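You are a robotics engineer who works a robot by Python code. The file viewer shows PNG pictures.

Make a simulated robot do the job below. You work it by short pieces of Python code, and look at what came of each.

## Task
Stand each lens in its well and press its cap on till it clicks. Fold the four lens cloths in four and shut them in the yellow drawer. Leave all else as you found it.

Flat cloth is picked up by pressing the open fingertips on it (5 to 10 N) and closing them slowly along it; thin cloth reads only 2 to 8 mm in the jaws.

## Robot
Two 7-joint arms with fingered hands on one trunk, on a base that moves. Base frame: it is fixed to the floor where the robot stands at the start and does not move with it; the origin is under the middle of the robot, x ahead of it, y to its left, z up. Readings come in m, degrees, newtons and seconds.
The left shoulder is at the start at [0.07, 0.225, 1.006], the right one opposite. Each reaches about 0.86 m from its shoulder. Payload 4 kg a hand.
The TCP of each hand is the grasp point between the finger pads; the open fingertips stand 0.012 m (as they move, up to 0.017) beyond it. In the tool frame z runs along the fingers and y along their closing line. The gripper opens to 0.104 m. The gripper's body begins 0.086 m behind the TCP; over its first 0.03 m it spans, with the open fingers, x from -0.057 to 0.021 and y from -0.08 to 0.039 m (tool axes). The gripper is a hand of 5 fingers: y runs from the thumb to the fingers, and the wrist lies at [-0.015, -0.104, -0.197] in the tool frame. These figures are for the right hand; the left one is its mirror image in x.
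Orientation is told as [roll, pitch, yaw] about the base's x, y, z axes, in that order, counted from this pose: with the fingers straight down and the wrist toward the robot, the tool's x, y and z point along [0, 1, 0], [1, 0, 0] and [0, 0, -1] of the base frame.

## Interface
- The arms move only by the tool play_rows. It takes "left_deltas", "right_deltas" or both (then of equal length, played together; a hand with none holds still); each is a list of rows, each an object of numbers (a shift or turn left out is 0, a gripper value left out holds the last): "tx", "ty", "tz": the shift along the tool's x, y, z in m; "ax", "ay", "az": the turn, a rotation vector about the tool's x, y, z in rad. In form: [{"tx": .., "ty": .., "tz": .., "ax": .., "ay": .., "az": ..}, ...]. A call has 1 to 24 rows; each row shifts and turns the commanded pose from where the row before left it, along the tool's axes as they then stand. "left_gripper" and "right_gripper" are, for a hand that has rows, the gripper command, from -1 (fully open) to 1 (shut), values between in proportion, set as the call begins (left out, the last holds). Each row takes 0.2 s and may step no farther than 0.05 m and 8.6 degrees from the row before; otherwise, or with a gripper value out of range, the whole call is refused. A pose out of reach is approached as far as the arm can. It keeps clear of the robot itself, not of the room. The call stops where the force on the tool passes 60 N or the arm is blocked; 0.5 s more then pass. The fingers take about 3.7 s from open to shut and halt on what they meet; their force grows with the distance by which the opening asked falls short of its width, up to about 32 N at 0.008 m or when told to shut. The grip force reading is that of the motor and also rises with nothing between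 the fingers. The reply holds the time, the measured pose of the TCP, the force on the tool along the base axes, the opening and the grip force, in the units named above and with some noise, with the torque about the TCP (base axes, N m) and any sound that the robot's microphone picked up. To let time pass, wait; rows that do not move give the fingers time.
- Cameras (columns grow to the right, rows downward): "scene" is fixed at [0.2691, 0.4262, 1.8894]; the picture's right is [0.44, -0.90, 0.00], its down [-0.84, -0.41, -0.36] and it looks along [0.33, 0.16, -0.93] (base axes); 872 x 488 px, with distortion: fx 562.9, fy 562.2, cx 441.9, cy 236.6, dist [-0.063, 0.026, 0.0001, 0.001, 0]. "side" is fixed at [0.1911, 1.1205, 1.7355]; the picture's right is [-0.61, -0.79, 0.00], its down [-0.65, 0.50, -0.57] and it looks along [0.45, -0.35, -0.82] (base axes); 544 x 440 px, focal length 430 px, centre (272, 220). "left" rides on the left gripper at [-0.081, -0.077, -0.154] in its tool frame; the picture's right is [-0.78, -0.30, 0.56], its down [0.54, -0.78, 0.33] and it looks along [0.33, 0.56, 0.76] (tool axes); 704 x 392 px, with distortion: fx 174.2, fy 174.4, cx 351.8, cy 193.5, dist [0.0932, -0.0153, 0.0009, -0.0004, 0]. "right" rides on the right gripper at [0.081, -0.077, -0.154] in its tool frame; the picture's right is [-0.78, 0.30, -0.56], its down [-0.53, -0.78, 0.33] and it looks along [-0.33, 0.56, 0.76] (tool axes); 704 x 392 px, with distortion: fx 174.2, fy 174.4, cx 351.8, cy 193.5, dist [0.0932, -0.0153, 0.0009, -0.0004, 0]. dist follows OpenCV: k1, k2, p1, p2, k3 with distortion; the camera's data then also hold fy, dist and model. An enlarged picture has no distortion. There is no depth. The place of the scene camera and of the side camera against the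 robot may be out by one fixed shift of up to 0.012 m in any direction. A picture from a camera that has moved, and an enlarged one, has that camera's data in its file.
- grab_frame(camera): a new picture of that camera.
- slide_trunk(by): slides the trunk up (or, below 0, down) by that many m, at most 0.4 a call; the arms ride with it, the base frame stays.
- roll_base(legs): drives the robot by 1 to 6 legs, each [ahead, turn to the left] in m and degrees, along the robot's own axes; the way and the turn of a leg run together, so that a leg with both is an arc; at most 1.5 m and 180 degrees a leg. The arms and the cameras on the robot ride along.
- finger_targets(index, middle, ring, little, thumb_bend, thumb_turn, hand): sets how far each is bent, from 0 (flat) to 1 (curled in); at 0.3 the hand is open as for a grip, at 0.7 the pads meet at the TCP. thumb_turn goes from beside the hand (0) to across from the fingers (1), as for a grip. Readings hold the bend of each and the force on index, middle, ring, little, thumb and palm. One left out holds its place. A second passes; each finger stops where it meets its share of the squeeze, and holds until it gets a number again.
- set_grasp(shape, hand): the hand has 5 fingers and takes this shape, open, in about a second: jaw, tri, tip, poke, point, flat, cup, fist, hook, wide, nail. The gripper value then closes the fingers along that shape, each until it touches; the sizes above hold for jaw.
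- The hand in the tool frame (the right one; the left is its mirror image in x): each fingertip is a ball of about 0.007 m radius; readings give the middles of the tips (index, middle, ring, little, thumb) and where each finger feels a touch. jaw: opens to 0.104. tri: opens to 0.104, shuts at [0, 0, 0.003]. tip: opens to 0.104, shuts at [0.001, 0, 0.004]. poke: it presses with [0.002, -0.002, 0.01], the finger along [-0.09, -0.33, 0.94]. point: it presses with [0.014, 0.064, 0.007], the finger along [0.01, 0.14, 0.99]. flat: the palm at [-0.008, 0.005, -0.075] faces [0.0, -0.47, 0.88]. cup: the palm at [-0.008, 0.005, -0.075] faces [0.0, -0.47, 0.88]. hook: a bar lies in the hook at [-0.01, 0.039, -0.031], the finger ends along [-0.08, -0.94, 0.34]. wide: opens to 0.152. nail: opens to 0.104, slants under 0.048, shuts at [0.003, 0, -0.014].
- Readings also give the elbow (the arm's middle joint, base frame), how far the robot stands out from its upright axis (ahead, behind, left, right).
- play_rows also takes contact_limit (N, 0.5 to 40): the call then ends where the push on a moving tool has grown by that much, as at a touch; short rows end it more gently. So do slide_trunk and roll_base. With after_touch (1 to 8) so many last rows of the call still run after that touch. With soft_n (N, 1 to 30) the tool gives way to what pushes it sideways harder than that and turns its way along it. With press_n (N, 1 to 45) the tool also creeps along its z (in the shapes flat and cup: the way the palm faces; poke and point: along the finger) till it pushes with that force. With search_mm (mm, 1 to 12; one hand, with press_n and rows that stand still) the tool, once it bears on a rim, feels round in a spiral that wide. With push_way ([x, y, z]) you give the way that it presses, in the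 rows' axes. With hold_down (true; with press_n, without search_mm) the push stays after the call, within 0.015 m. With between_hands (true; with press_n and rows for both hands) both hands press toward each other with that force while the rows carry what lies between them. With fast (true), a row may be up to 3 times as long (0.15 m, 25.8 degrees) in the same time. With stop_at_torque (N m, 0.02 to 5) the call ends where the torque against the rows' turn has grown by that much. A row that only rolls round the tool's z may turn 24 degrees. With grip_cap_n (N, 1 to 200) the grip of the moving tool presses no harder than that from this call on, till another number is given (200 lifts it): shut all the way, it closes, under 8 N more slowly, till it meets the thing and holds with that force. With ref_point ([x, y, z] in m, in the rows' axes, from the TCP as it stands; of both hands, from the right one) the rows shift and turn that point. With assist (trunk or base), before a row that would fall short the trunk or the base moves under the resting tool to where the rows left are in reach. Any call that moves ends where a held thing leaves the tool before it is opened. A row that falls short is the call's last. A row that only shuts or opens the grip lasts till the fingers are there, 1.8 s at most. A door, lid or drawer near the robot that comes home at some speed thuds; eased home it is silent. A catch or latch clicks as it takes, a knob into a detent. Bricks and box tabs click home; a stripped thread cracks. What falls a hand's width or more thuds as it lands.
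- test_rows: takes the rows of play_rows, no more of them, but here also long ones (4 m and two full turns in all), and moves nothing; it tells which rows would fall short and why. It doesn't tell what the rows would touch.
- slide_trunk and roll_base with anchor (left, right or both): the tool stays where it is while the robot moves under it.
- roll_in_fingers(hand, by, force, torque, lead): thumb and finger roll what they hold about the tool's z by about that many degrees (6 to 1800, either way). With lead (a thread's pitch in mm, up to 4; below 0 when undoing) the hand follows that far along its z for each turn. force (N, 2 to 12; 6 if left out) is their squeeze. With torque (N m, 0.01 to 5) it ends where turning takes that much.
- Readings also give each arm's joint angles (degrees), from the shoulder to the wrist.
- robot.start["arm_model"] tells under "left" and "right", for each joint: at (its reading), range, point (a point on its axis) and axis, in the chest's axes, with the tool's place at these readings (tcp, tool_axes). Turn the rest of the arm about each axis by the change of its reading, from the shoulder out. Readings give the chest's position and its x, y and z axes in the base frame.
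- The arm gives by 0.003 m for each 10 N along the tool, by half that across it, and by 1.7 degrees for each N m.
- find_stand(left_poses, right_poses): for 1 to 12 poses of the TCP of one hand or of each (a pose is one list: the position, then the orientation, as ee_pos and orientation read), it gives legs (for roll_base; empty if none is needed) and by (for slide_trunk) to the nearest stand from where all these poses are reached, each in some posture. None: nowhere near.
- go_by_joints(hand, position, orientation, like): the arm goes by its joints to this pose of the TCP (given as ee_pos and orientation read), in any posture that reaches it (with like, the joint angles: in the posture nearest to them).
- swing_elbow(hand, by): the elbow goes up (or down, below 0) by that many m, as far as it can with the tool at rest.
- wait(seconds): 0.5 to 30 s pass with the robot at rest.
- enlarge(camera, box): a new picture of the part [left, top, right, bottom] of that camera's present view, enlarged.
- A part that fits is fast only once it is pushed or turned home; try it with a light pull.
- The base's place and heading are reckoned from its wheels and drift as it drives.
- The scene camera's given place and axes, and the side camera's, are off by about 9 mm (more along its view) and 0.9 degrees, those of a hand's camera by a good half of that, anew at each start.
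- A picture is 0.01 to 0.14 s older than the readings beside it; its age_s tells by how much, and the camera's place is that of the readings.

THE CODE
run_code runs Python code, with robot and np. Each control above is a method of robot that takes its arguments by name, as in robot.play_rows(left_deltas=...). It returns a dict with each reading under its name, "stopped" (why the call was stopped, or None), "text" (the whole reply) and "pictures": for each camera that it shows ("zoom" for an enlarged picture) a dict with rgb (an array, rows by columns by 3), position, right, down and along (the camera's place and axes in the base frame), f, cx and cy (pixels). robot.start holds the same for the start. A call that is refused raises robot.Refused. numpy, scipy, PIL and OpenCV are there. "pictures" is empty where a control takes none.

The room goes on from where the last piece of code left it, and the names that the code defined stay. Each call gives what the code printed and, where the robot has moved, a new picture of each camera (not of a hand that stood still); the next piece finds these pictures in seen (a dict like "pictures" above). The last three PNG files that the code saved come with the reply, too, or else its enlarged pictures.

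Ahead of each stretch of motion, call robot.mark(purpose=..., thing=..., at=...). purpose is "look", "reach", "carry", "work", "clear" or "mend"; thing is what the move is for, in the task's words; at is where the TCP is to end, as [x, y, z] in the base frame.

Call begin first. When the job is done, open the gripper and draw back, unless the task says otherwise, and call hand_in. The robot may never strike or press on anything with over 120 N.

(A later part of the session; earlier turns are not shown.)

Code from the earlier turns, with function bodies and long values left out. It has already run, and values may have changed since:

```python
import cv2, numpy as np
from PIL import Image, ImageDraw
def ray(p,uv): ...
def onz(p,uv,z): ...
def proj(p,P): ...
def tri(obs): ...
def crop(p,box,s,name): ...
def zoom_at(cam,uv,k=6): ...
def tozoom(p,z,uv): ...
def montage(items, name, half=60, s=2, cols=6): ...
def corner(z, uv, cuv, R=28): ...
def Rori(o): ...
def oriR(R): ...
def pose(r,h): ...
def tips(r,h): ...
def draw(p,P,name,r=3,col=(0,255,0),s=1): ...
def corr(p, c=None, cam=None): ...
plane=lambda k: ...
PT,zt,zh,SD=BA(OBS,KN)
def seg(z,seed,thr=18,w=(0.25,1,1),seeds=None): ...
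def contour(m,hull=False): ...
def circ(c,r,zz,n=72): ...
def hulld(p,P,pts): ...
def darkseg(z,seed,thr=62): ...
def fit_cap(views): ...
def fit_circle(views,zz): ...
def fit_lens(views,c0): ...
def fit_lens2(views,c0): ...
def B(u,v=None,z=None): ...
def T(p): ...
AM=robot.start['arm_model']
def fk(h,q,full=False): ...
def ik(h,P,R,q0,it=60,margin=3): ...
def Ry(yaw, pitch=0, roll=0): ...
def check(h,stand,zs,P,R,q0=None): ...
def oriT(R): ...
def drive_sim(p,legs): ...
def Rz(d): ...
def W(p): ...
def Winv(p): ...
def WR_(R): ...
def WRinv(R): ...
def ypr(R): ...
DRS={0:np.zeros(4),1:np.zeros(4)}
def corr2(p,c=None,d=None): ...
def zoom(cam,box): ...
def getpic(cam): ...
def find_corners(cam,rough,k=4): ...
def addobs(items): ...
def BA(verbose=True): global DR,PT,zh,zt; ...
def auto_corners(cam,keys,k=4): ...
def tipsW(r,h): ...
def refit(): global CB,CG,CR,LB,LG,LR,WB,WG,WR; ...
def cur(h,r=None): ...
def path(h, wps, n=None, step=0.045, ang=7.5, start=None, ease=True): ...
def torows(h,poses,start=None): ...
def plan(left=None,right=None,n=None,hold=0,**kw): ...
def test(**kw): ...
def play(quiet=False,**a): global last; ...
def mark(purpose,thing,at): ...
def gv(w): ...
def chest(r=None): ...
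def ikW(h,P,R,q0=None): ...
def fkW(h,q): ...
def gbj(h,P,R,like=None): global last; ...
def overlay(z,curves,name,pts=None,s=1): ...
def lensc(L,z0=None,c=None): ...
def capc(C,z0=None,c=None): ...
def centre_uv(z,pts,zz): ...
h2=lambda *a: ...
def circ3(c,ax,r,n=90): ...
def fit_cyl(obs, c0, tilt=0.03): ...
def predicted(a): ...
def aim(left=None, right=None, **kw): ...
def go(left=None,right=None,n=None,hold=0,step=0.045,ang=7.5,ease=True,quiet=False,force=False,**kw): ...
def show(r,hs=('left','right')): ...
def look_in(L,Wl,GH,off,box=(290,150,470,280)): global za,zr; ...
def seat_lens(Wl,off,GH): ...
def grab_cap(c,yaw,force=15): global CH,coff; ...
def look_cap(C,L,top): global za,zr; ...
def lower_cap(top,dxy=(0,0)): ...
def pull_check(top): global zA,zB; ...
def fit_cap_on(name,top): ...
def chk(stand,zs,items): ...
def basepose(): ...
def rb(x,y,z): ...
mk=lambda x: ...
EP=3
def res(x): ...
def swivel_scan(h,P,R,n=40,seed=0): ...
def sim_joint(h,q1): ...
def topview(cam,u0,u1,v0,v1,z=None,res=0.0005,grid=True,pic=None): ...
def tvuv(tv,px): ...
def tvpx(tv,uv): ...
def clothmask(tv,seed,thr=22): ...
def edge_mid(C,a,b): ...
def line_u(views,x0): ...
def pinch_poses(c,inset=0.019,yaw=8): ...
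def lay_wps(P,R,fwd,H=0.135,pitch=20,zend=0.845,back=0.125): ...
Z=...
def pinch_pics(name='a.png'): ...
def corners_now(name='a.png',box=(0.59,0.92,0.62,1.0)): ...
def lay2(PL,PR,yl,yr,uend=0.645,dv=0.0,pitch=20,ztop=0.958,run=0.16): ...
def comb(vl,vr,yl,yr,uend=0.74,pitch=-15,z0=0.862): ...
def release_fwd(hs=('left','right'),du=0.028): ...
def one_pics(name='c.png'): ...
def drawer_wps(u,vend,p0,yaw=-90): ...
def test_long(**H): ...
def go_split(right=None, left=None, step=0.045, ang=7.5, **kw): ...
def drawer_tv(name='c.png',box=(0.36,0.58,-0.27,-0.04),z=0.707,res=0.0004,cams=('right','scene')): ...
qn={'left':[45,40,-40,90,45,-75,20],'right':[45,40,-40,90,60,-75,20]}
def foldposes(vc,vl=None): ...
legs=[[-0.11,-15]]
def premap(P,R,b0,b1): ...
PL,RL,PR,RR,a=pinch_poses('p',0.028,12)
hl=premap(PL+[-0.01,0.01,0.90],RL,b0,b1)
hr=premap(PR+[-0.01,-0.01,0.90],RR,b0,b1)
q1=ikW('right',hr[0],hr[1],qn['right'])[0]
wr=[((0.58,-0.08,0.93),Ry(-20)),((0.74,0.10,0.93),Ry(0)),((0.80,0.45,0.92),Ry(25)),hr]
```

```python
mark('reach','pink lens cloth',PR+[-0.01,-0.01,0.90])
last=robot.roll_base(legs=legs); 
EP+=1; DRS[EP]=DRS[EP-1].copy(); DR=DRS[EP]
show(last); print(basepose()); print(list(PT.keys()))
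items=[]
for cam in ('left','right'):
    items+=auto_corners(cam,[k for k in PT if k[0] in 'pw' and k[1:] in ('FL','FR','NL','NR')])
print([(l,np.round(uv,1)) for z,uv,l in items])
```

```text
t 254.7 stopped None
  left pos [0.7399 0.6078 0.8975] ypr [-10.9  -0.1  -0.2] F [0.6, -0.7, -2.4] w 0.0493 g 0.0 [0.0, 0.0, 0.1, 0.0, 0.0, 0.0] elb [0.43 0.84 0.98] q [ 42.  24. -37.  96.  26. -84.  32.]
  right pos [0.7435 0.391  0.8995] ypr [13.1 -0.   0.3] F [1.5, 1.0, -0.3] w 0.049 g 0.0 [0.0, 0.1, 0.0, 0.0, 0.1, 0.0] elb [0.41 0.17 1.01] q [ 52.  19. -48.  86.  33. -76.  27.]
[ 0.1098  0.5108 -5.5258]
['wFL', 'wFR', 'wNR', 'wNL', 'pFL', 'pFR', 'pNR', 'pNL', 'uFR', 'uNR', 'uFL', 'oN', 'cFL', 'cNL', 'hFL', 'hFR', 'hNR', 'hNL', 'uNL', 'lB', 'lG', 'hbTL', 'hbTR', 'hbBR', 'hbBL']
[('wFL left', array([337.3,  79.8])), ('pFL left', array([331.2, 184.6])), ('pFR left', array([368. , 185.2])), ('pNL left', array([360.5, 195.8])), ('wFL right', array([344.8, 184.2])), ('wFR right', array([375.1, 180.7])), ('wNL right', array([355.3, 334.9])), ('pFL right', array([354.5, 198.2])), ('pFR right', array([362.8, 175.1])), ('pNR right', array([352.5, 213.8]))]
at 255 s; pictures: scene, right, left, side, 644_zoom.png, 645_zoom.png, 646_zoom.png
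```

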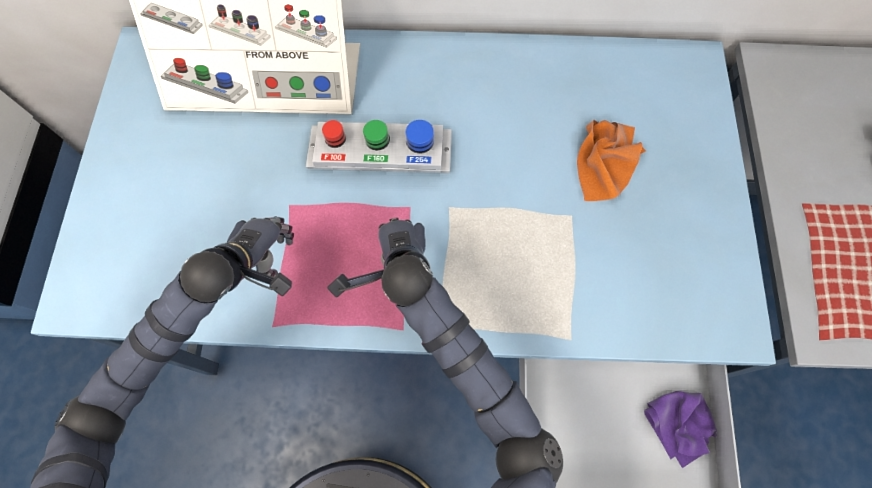

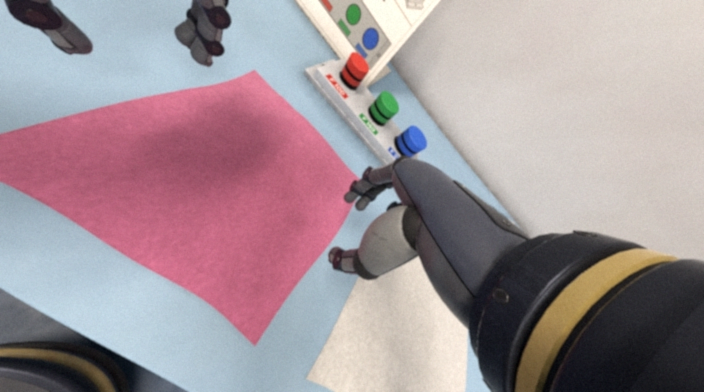

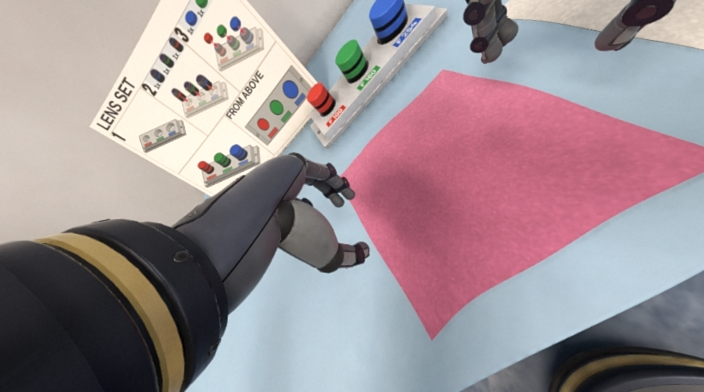

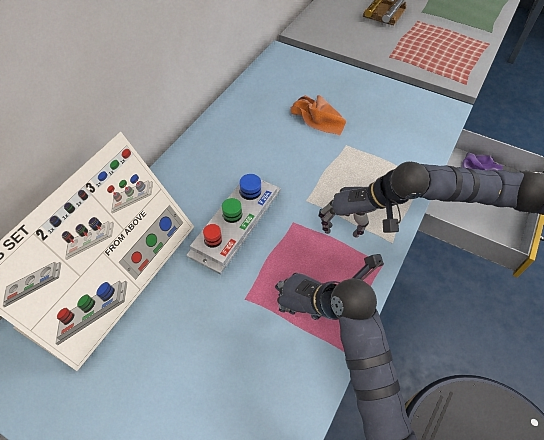

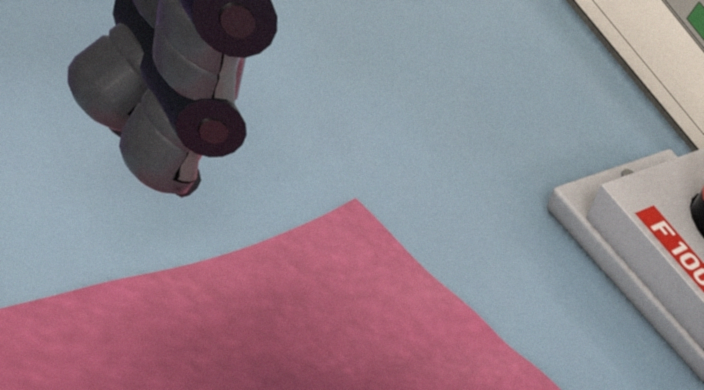

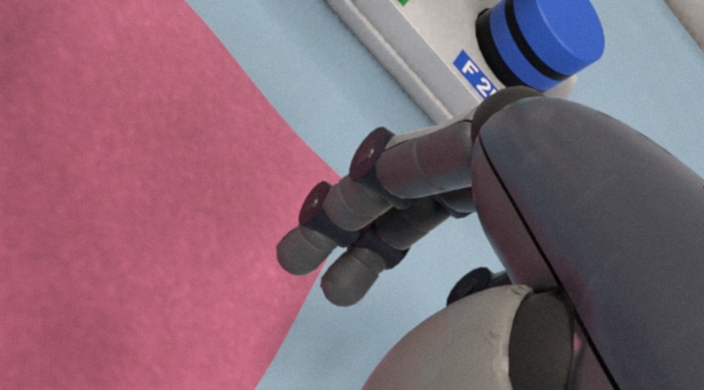

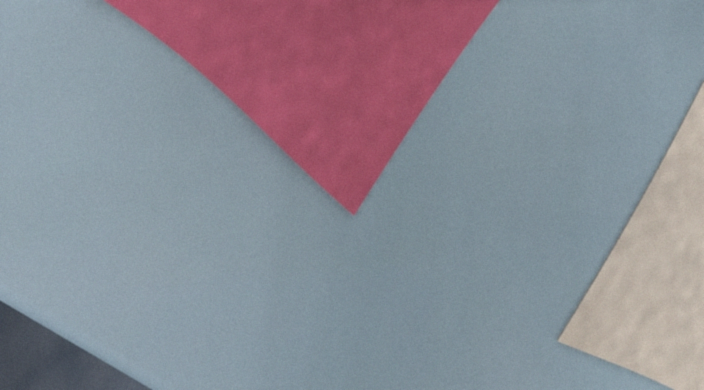

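```python
good=[it for it in items if it[2] in ('pFR left','pNL left','wNL right','pFL right','pNR right')]
montage(good,'b.png')
addobs(good); print(BA()); print(DRS[EP], DR)
print(basepose(), cur('left')[0], cur('right')[0])
corners_now('a.png',(0.59,0.92,0.33,0.68))
print({k:T(PT[k]).round(4) for k in ('pFL','pFR','pNL','pNR')})
```

```text
rms 0.5444040085302827 [('knleft', -2.4)]
scene [-0.0014 -0.0003  0.0236  0.0089  0.     -0.016 ] [0.002  0.0029 0.001  0.0027 0.0016 0.0018]
side [-0.0032  0.0025 -0.01   -0.0081  0.0021  0.0019] [0.0028 0.0021 0.0012 0.0019 0.0023 0.002 ]
left [ 0.0014  0.0034 -0.0041  0.0015 -0.0071 -0.0016] [0.0004 0.0005 0.0007 0.0014 0.0012 0.0008]
right [ 0.0028  0.0017 -0.0006 -0.0004 -0.0021  0.0029] [0.0007 0.0007 0.0008 0.0016 0.0019 0.0013]
zt 0.821899135531918 0.0007611770900867827 zh 0.8511845945998926 {0: array([0., 0., 0., 0.]), 1: array([0.0144, 0.0058, 0.0004, 0.3408]), 2: array([ 0.0164,  0.006 , -0.0003,  0.316 ]), 3: array([ 0.0097,  0.0052,  0.0005, -0.0343]), 4: array([0.0122, 0.0041, 0.0005, 0.299 ])}
None
[0.0122 0.0041 0.0005 0.299 ] [0.0122 0.0041 0.0005 0.299 ]
[ 0.1086  0.5095 -5.201 ] [0.7382 0.61   0.8974] [0.743  0.3933 0.8994]
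{'pFL': array([0.873 , 0.6299, 0.8226]), 'pFR': array([0.8783, 0.3809, 0.8216]), 'pNL': array([0.6209, 0.628 , 0.8212]), 'pNR': array([0.6259, 0.3788, 0.8215])}
at 255 s; pictures: b.png, a.png
```

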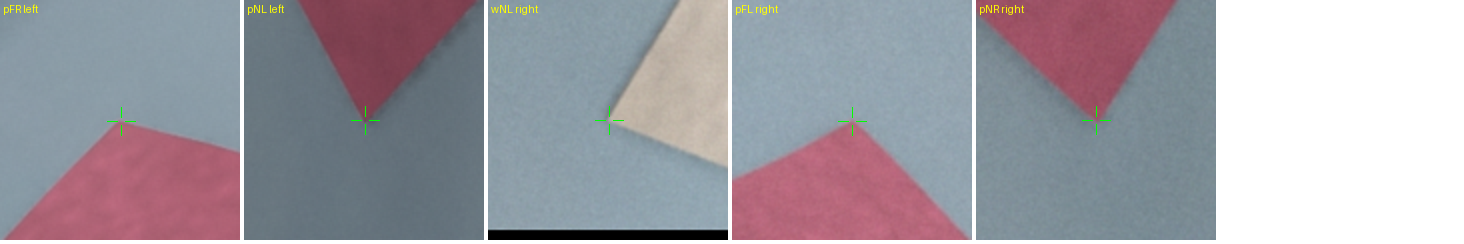

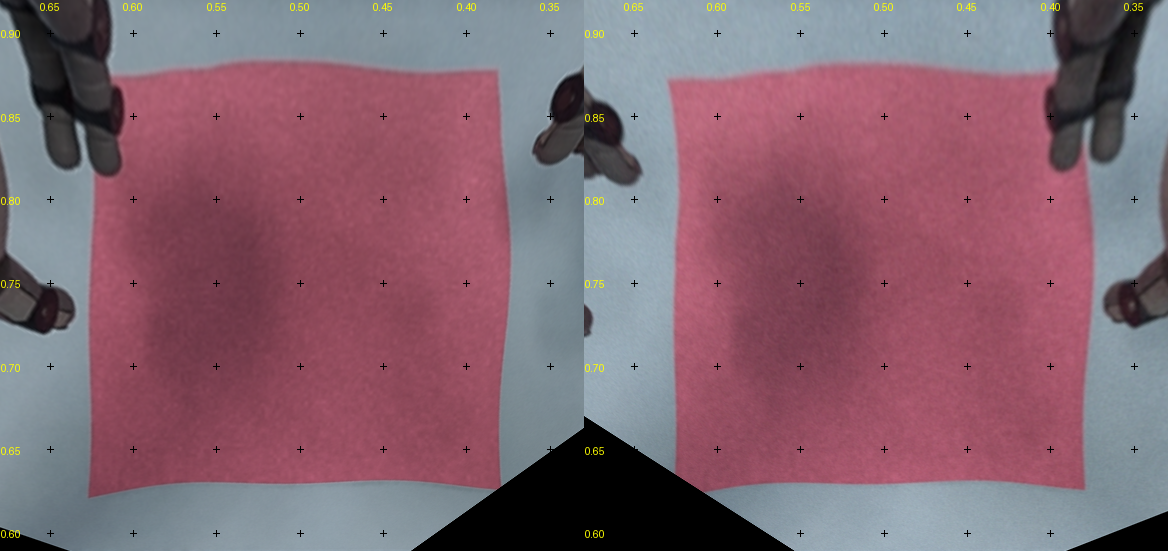

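```python
PLp=np.array([0.7495,0.5985,0.836]); PRp=np.array([0.7520,0.4015,0.836])
mark('reach','pink lens cloth',PRp)
go(left=[(PLp+[0,0,0.02],Ry(1-12,0)),(PLp,None)],right=[(PRp+[0,0,0.02],Ry(1+12,0.3)),(PRp,None)],step=0.02)
mark('work','pink lens cloth',PRp)
play(left_deltas=Z*4,right_deltas=Z*4,press_n=8)
print(last['left_fingertips'],last['right_fingertips'])
```

```text
t 256.1 stopped None
  left pos [0.7495 0.5984 0.8359] ypr [-11.   -0.   -0.1] F [0.7, -2.0, 0.5] w 0.0493 g 0.0 [0.1, 0.1, 0.0, 0.1, 0.0, 0.1] elb [0.42 0.82 0.96] q [ 39.  22. -40.  88.  22. -74.  31.]
  right pos [0.7512 0.4012 0.8362] ypr [12.9  0.5  0.2] F [2.1, 0.9, 2.1] w 0.049 g 0.1 [0.0, 0.0, 0.1, 0.0, 0.0, 0.0] elb [0.4  0.18 0.99] q [ 48.  16. -50.  78.  29. -67.  27.]
t 257.0 stopped None
  left pos [0.7501 0.598  0.8323] ypr [-11.    0.5  -0.1] F [0.8, -0.6, 8.6] w 0.0496 g 0.2 [0.1, 0.0, 0.0, 0.0, 0.8, 0.1] elb [0.41 0.82 0.96] q [ 39.  22. -40.  87.  21. -73.  31.]
  right pos [0.7511 0.401  0.8331] ypr [12.9  0.6  0.2] F [1.9, 0.8, 5.5] w 0.049 g 0.0 [0.0, 0.0, 0.0, 0.0, 0.0, 0.1] elb [0.4  0.19 0.99] q [ 48.  16. -50.  78.  28. -66.  27.]
[[-0.0093, 0.0322, 0.0041], [0.0088, 0.0318, 0.0047], [0.0253, -0.0076, -0.055], [0.0356, -0.009, -0.0611], [0.0, -0.0325, 0.0031]] [[0.0101, 0.0322, 0.0039], [-0.0094, 0.0316, 0.0039], [-0.0252, -0.0075, -0.0549], [-0.0366, -0.0077, -0.0605], [-0.0006, -0.0337, 0.0037]]
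at 257 s; pictures: scene, right, left, side
```

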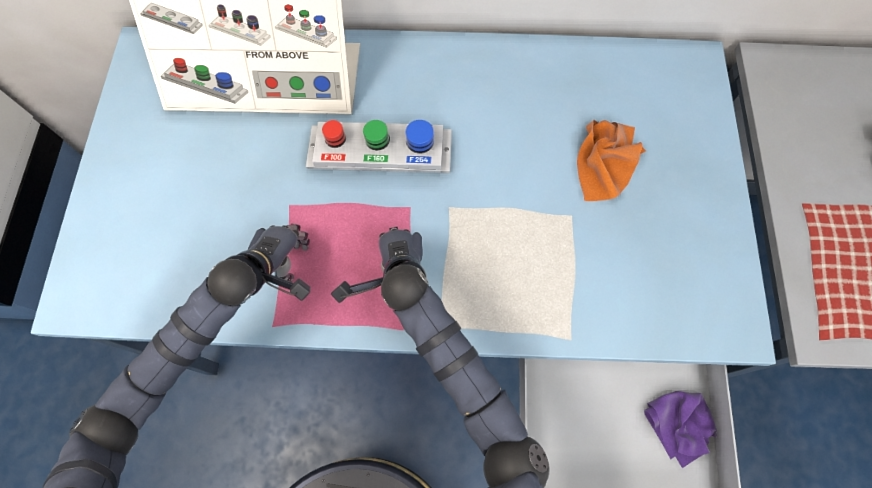

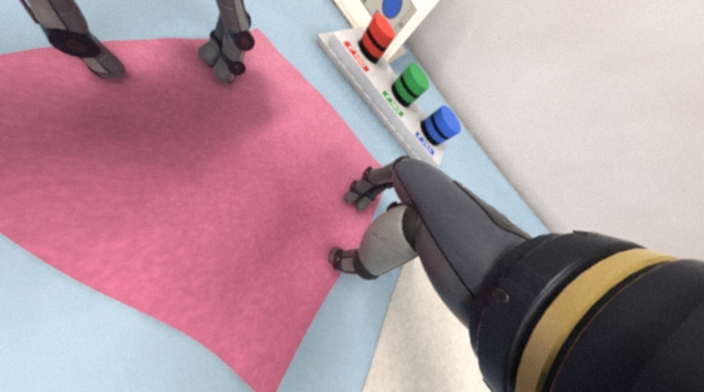

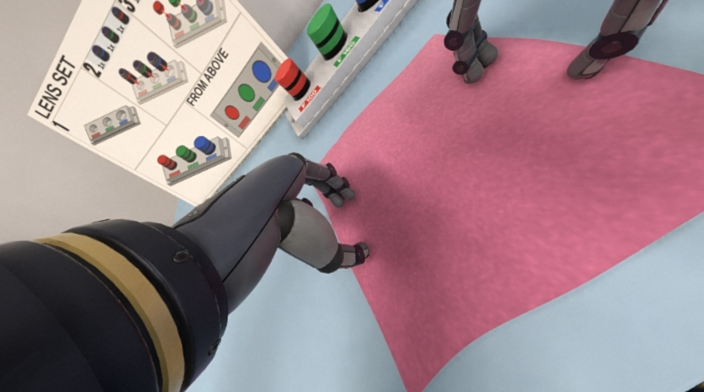

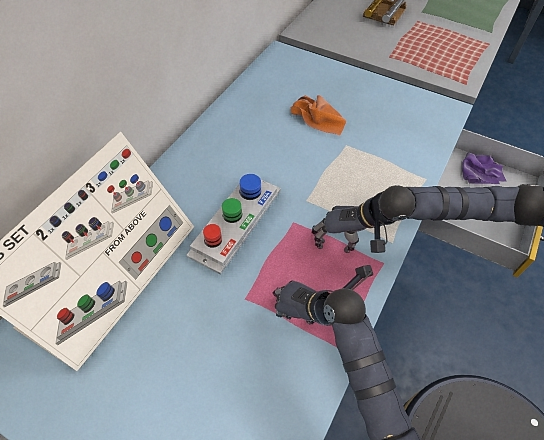

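```python
play(left_deltas=Z*3,right_deltas=Z*3,press_n=8.5)
play(left_deltas=Z*2,right_deltas=Z*2,left_gripper=gv(0.028),right_gripper=gv(0.028),grip_cap_n=6,press_n=8)
pinch_pics('a.png')
```

```text
t 257.8 stopped None
  left pos [0.7498 0.5977 0.8327] ypr [-11.    0.2  -0.1] F [0.2, -1.2, 9.2] w 0.0499 g 0.1 [0.0, 0.0, 0.0, 0.1, 2.3, 0.1] elb [0.42 0.82 0.96] q [ 39.  22. -40.  87.  22. -73.  31.]
  right pos [0.7513 0.4011 0.8328] ypr [12.9  0.6  0.2] F [2.1, 0.0, 9.3] w 0.0499 g 0.0 [0.0, 0.1, 0.0, 0.0, 0.3, 0.1] elb [0.4  0.19 0.99] q [ 48.  16. -50.  78.  28. -66.  27.]
t 258.9 stopped None
  left pos [0.7496 0.5976 0.8319] ypr [-11.    0.4  -0.2] F [-2.0, -1.8, 6.2] w 0.0341 g 6.4 [0.0, 0.0, 0.1, 0.0, 2.4, 0.0] elb [0.41 0.82 0.96] q [ 39.  22. -40.  87.  22. -73.  31.]
  right pos [0.7504 0.4017 0.8322] ypr [12.9  0.5  0.2] F [0.2, -0.3, 6.0] w 0.0335 g 6.5 [0.1, 0.1, 0.1, 0.1, 0.1, 0.0] elb [0.4  0.19 0.99] q [ 47.  16. -50.  78.  28. -66.  27.]
at 259 s; pictures: scene, right, left, side, a.png
```

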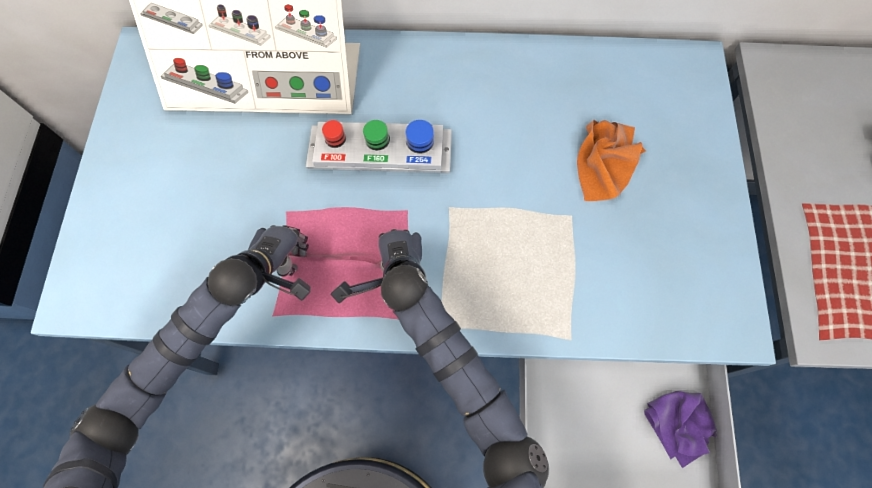

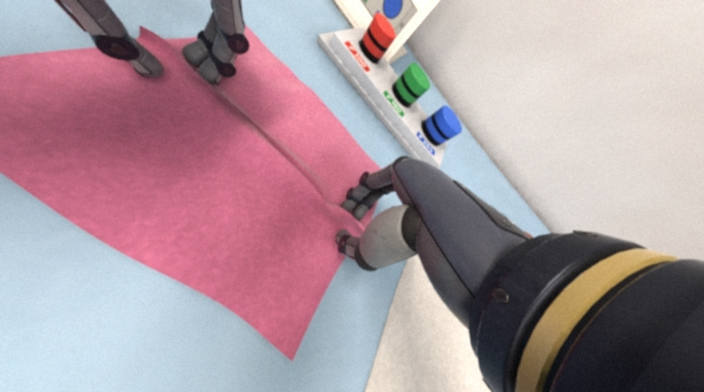

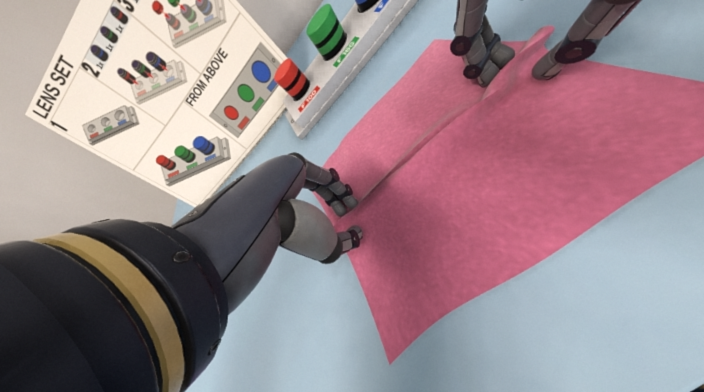

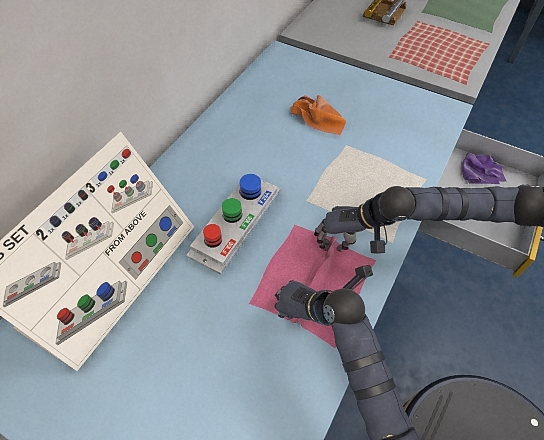

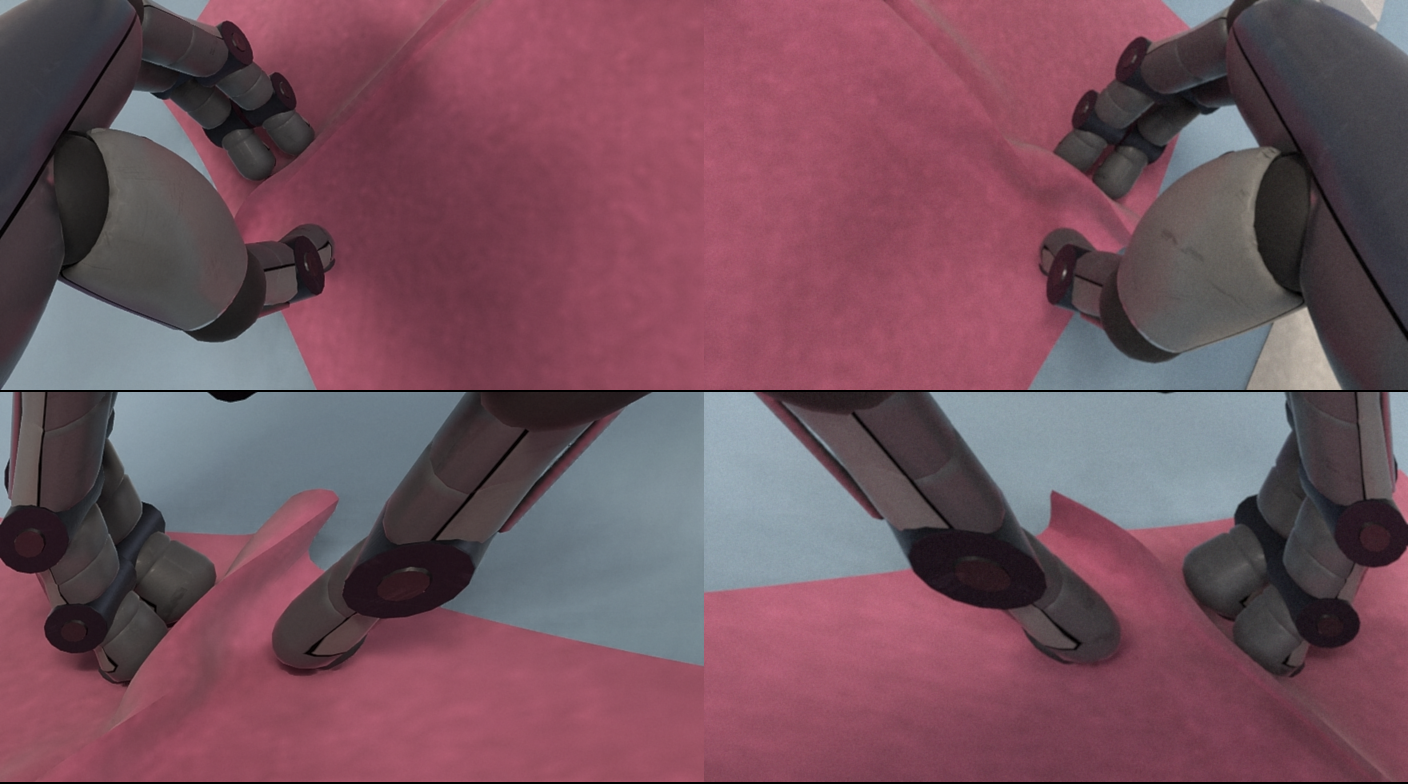

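```python
print(last['left_fingertips'],last['right_fingertips'])
corners_now('a.png',(0.59,0.92,0.33,0.68))
```

```text
[[-0.0082, 0.0235, 0.0027], [0.0081, 0.023, 0.0028], [0.0257, -0.0068, -0.061], [0.0365, -0.0083, -0.0677], [-0.0003, -0.0197, 0.0022]] [[0.0089, 0.0213, 0.0028], [-0.0082, 0.0217, 0.0035], [-0.0248, -0.0072, -0.0605], [-0.0351, -0.0076, -0.067], [-0.0001, -0.0184, 0.0007]]
at 259 s; pictures: a.png
```

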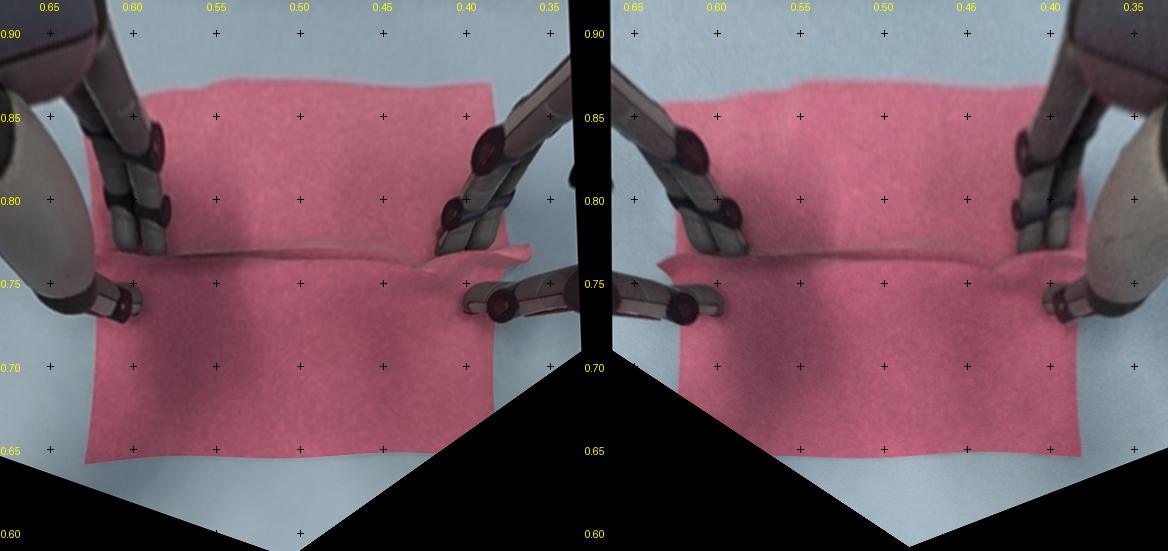

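```python
play(left_deltas=Z*2,right_deltas=Z*2,left_gripper=1,right_gripper=1,grip_cap_n=12,press_n=8)
pinch_pics('a.png'); corners_now('b.png',(0.59,0.92,0.33,0.68))
```

```text
t 260.8 stopped None
  left pos [0.7504 0.5967 0.8311] ypr [-11.    0.8  -0.4] F [1.3, -0.8, 9.7] w 0.0121 g 11.5 [0.0, 0.0, 0.1, 0.0, 0.0, 0.0] elb [0.41 0.82 0.96] q [ 39.  22. -40.  87.  21. -72.  31.]
  right pos [0.7519 0.4027 0.8317] ypr [13.   1.   0.1] F [2.4, 0.7, 7.5] w 0.0115 g 12.0 [0.0, 0.0, 0.0, 0.0, 0.1, 0.0] elb [0.4  0.19 0.99] q [ 47.  16. -50.  78.  28. -66.  27.]
at 261 s; pictures: scene, right, left, side, a.png, b.png
```

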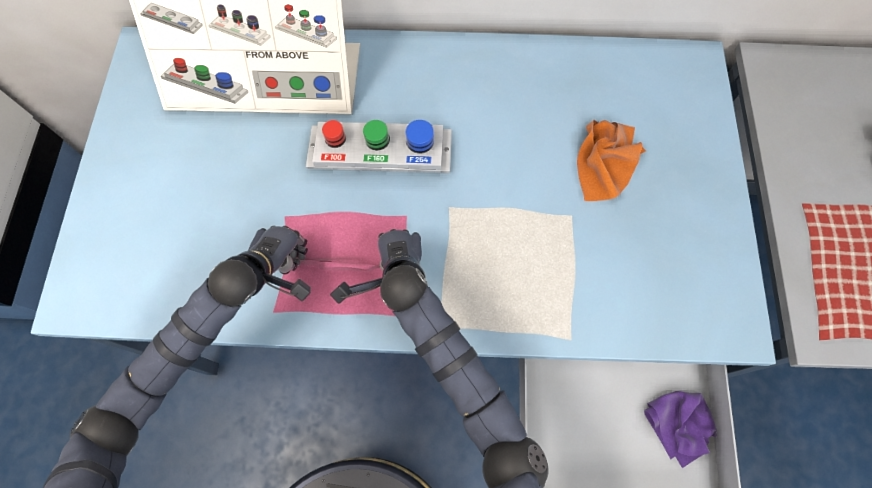

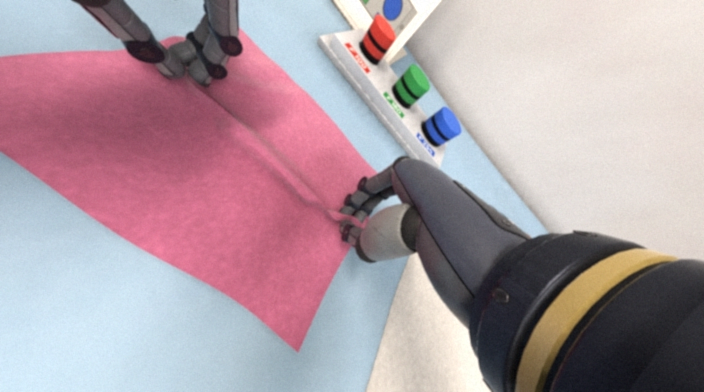

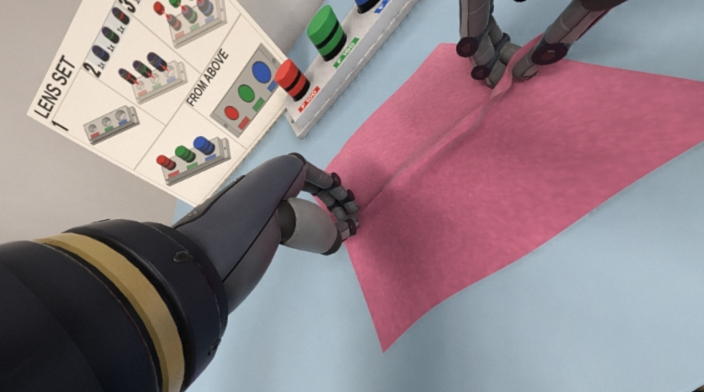

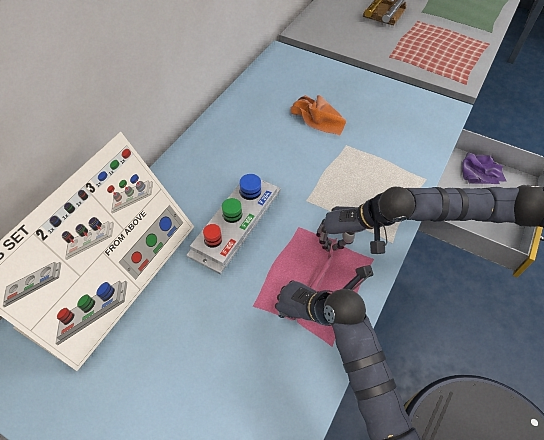

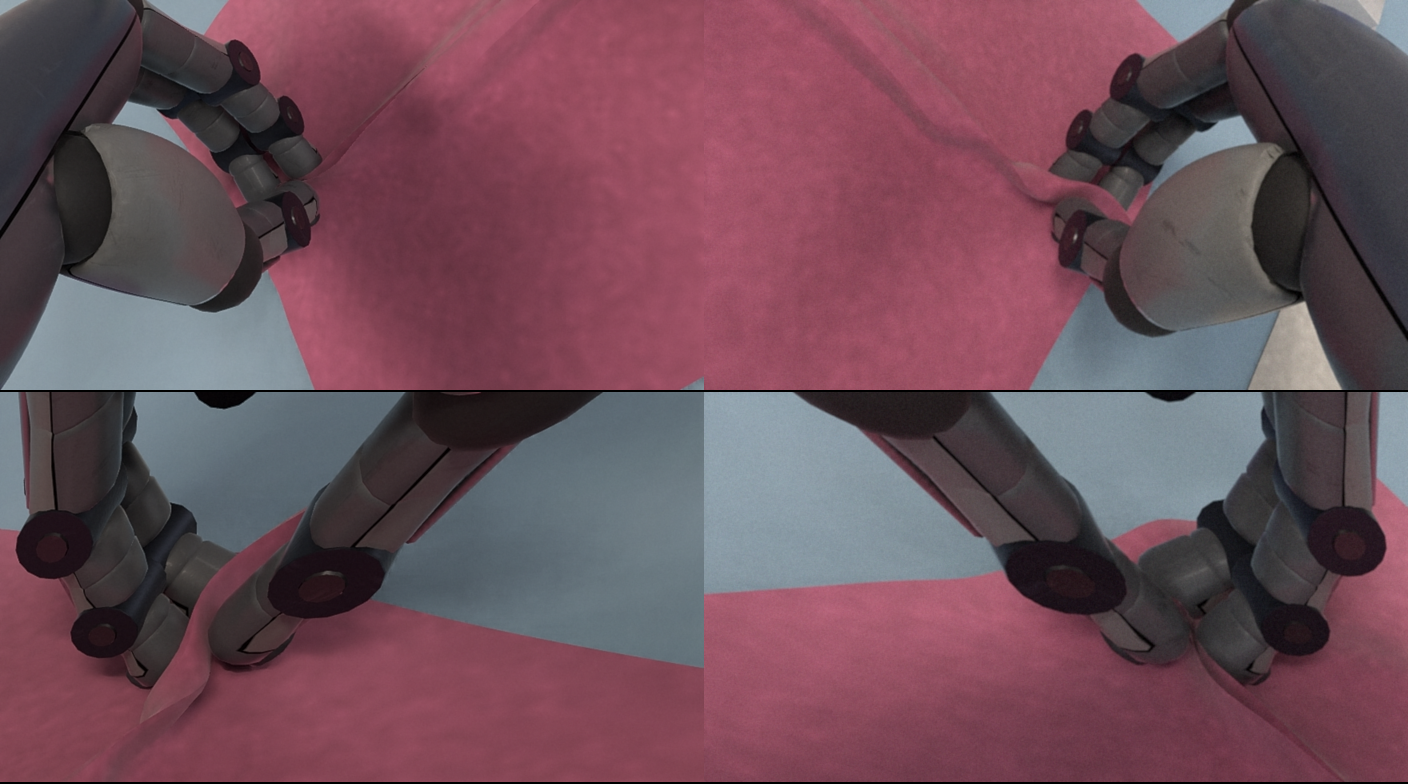

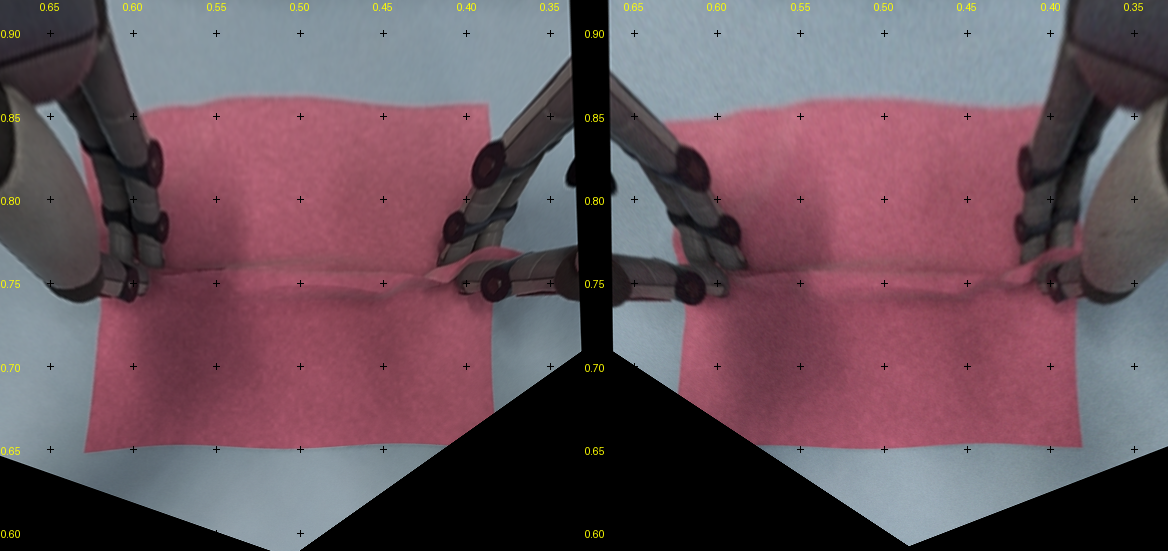

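```python
play(left_deltas=Z*3,right_deltas=Z*3)
print(last['left_fingertips'],last['right_fingertips'])
M=Image.new('RGB',(1408,784))
for i,(c,b) in enumerate((('left',[310,190,400,250]),('right',[305,190,395,250]),('left',[460,30,560,100]),('right',[140,30,240,100]))):
    M.paste(Image.fromarray(zoom(c,b)['rgb']).resize((704,392)),(704*(i%2),392*(i//2)))
M.save('a.png')
```

```text
t 261.6 stopped None
  left pos [0.7507 0.5967 0.8318] ypr [-11.    0.8  -0.4] F [1.6, -0.9, 11.1] w 0.0087 g 12.2 [0.0, 0.0, 0.0, 0.1, 0.0, 0.0] elb [0.41 0.82 0.96] q [ 39.  22. -40.  87.  21. -72.  31.]
  right pos [0.7519 0.4027 0.8316] ypr [13.   1.   0.1] F [2.2, 1.0, 7.6] w 0.0118 g 12.0 [0.0, 0.0, 0.0, 0.1, 0.0, 0.0] elb [0.4  0.19 0.98] q [ 47.  16. -50.  78.  28. -66.  27.]
[[-0.0081, 0.0099, 0.0028], [0.0092, 0.0074, 0.0021], [0.0245, -0.0036, -0.0652], [0.0369, -0.0053, -0.0711], [-0.002, -0.0046, -0.0001]] [[0.0082, 0.0103, 0.0025], [-0.0089, 0.0101, 0.0018], [-0.0259, -0.0039, -0.0649], [-0.0374, -0.0054, -0.0699], [0.0016, -0.004, -0.0002]]
at 262 s; pictures: scene, left, side, a.png
```

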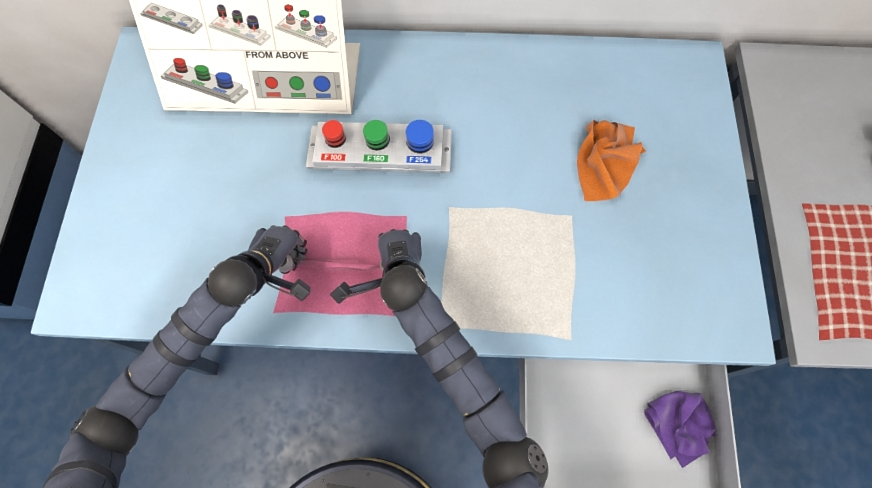

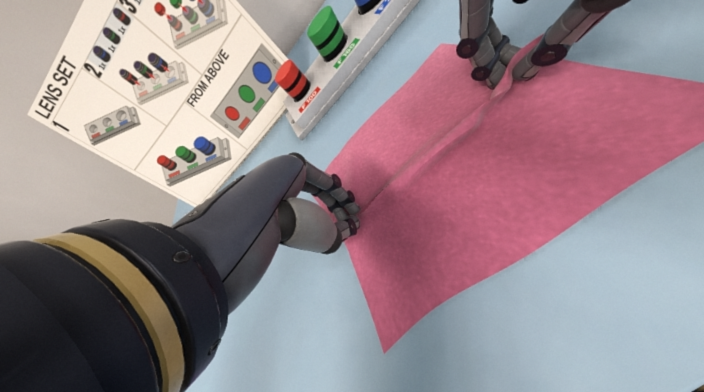

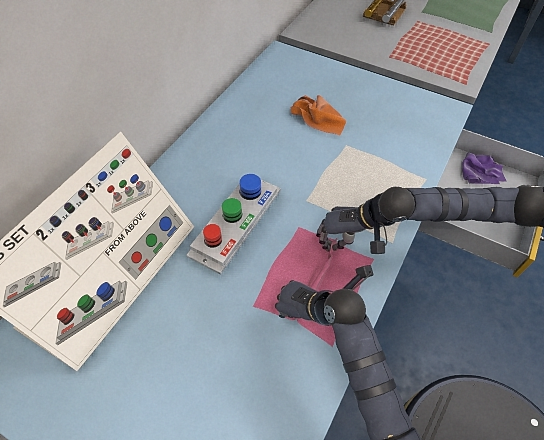

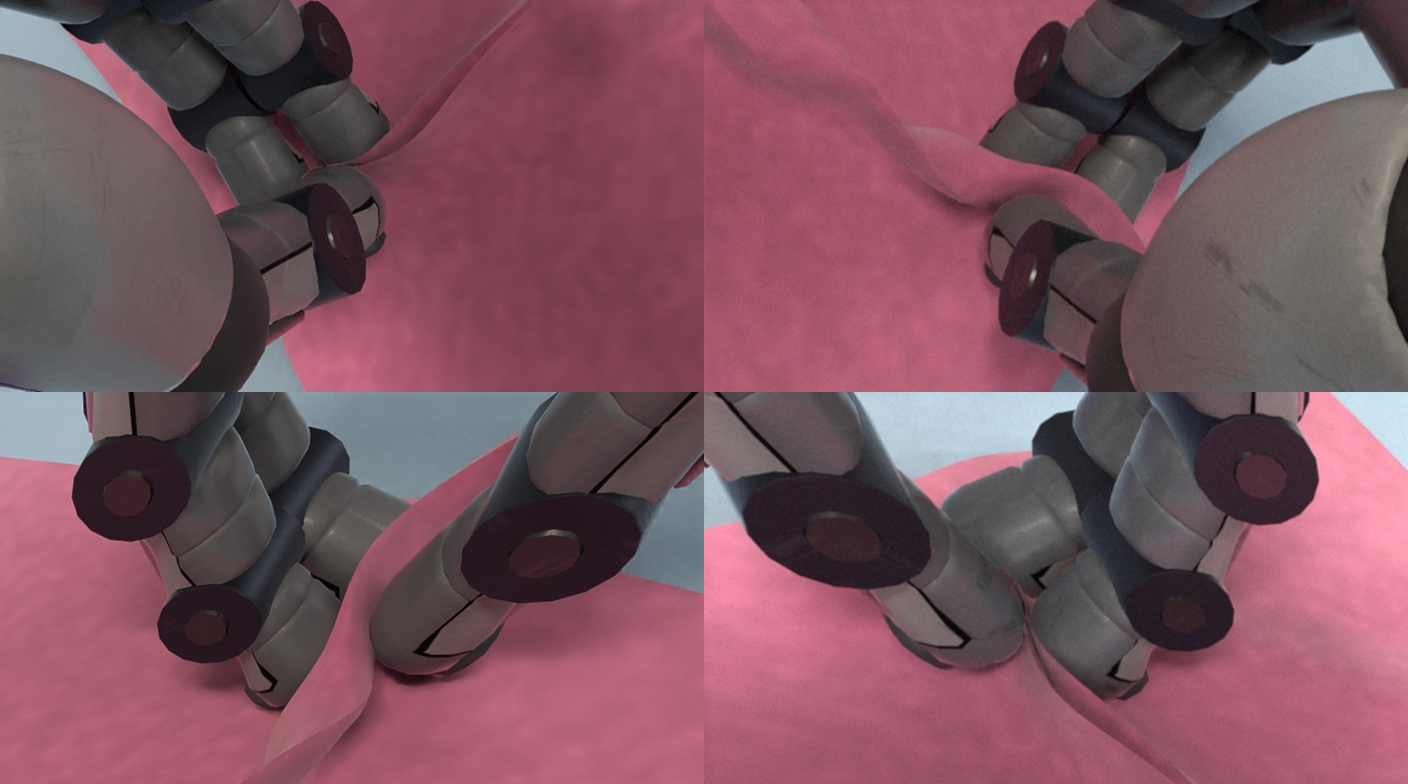

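```python
pl,_=cur('left'); pr,_=cur('right')
mark('work','pink lens cloth',pr+[0,0,0.02])
go(left=[(pl+[0,0,0.02],None)],right=[(pr+[0,0,0.02],None)],step=0.008,hold=2)
def pinch_pics2(name='a.png'):
    M=Image.new('RGB',(1408,784))
    for i,(c,b) in enumerate((('left',[300,180,420,260]),('right',[290,180,410,260]),('left',[440,20,590,120]),('right',[110,20,260,120]))):
        M.paste(Image.fromarray(zoom(c,b)['rgb']).resize((704,392)),(704*(i%2),392*(i//2)))
    M.save(name)
pinch_pics2()
```

```text
t 263.1 stopped None
  left pos [0.7501 0.5974 0.8523] ypr [-11.   -0.   -0.1] F [0.7, -1.0, -2.9] w 0.0071 g 11.9 [0.1, 0.0, 0.0, 0.0, 0.0, 0.1] elb [0.42 0.82 0.97] q [ 40.  22. -39.  89.  22. -76.  31.]
  right pos [0.752  0.4027 0.8513] ypr [12.9  0.3  0. ] F [1.4, 0.9, -1.2] w 0.0115 g 11.8 [0.0, 0.0, 0.0, 0.0, 0.1, 0.1] elb [0.4  0.19 0.99] q [ 49.  16. -50.  80.  29. -69.  27.]
at 263 s; pictures: scene, right, left, side, a.png
```

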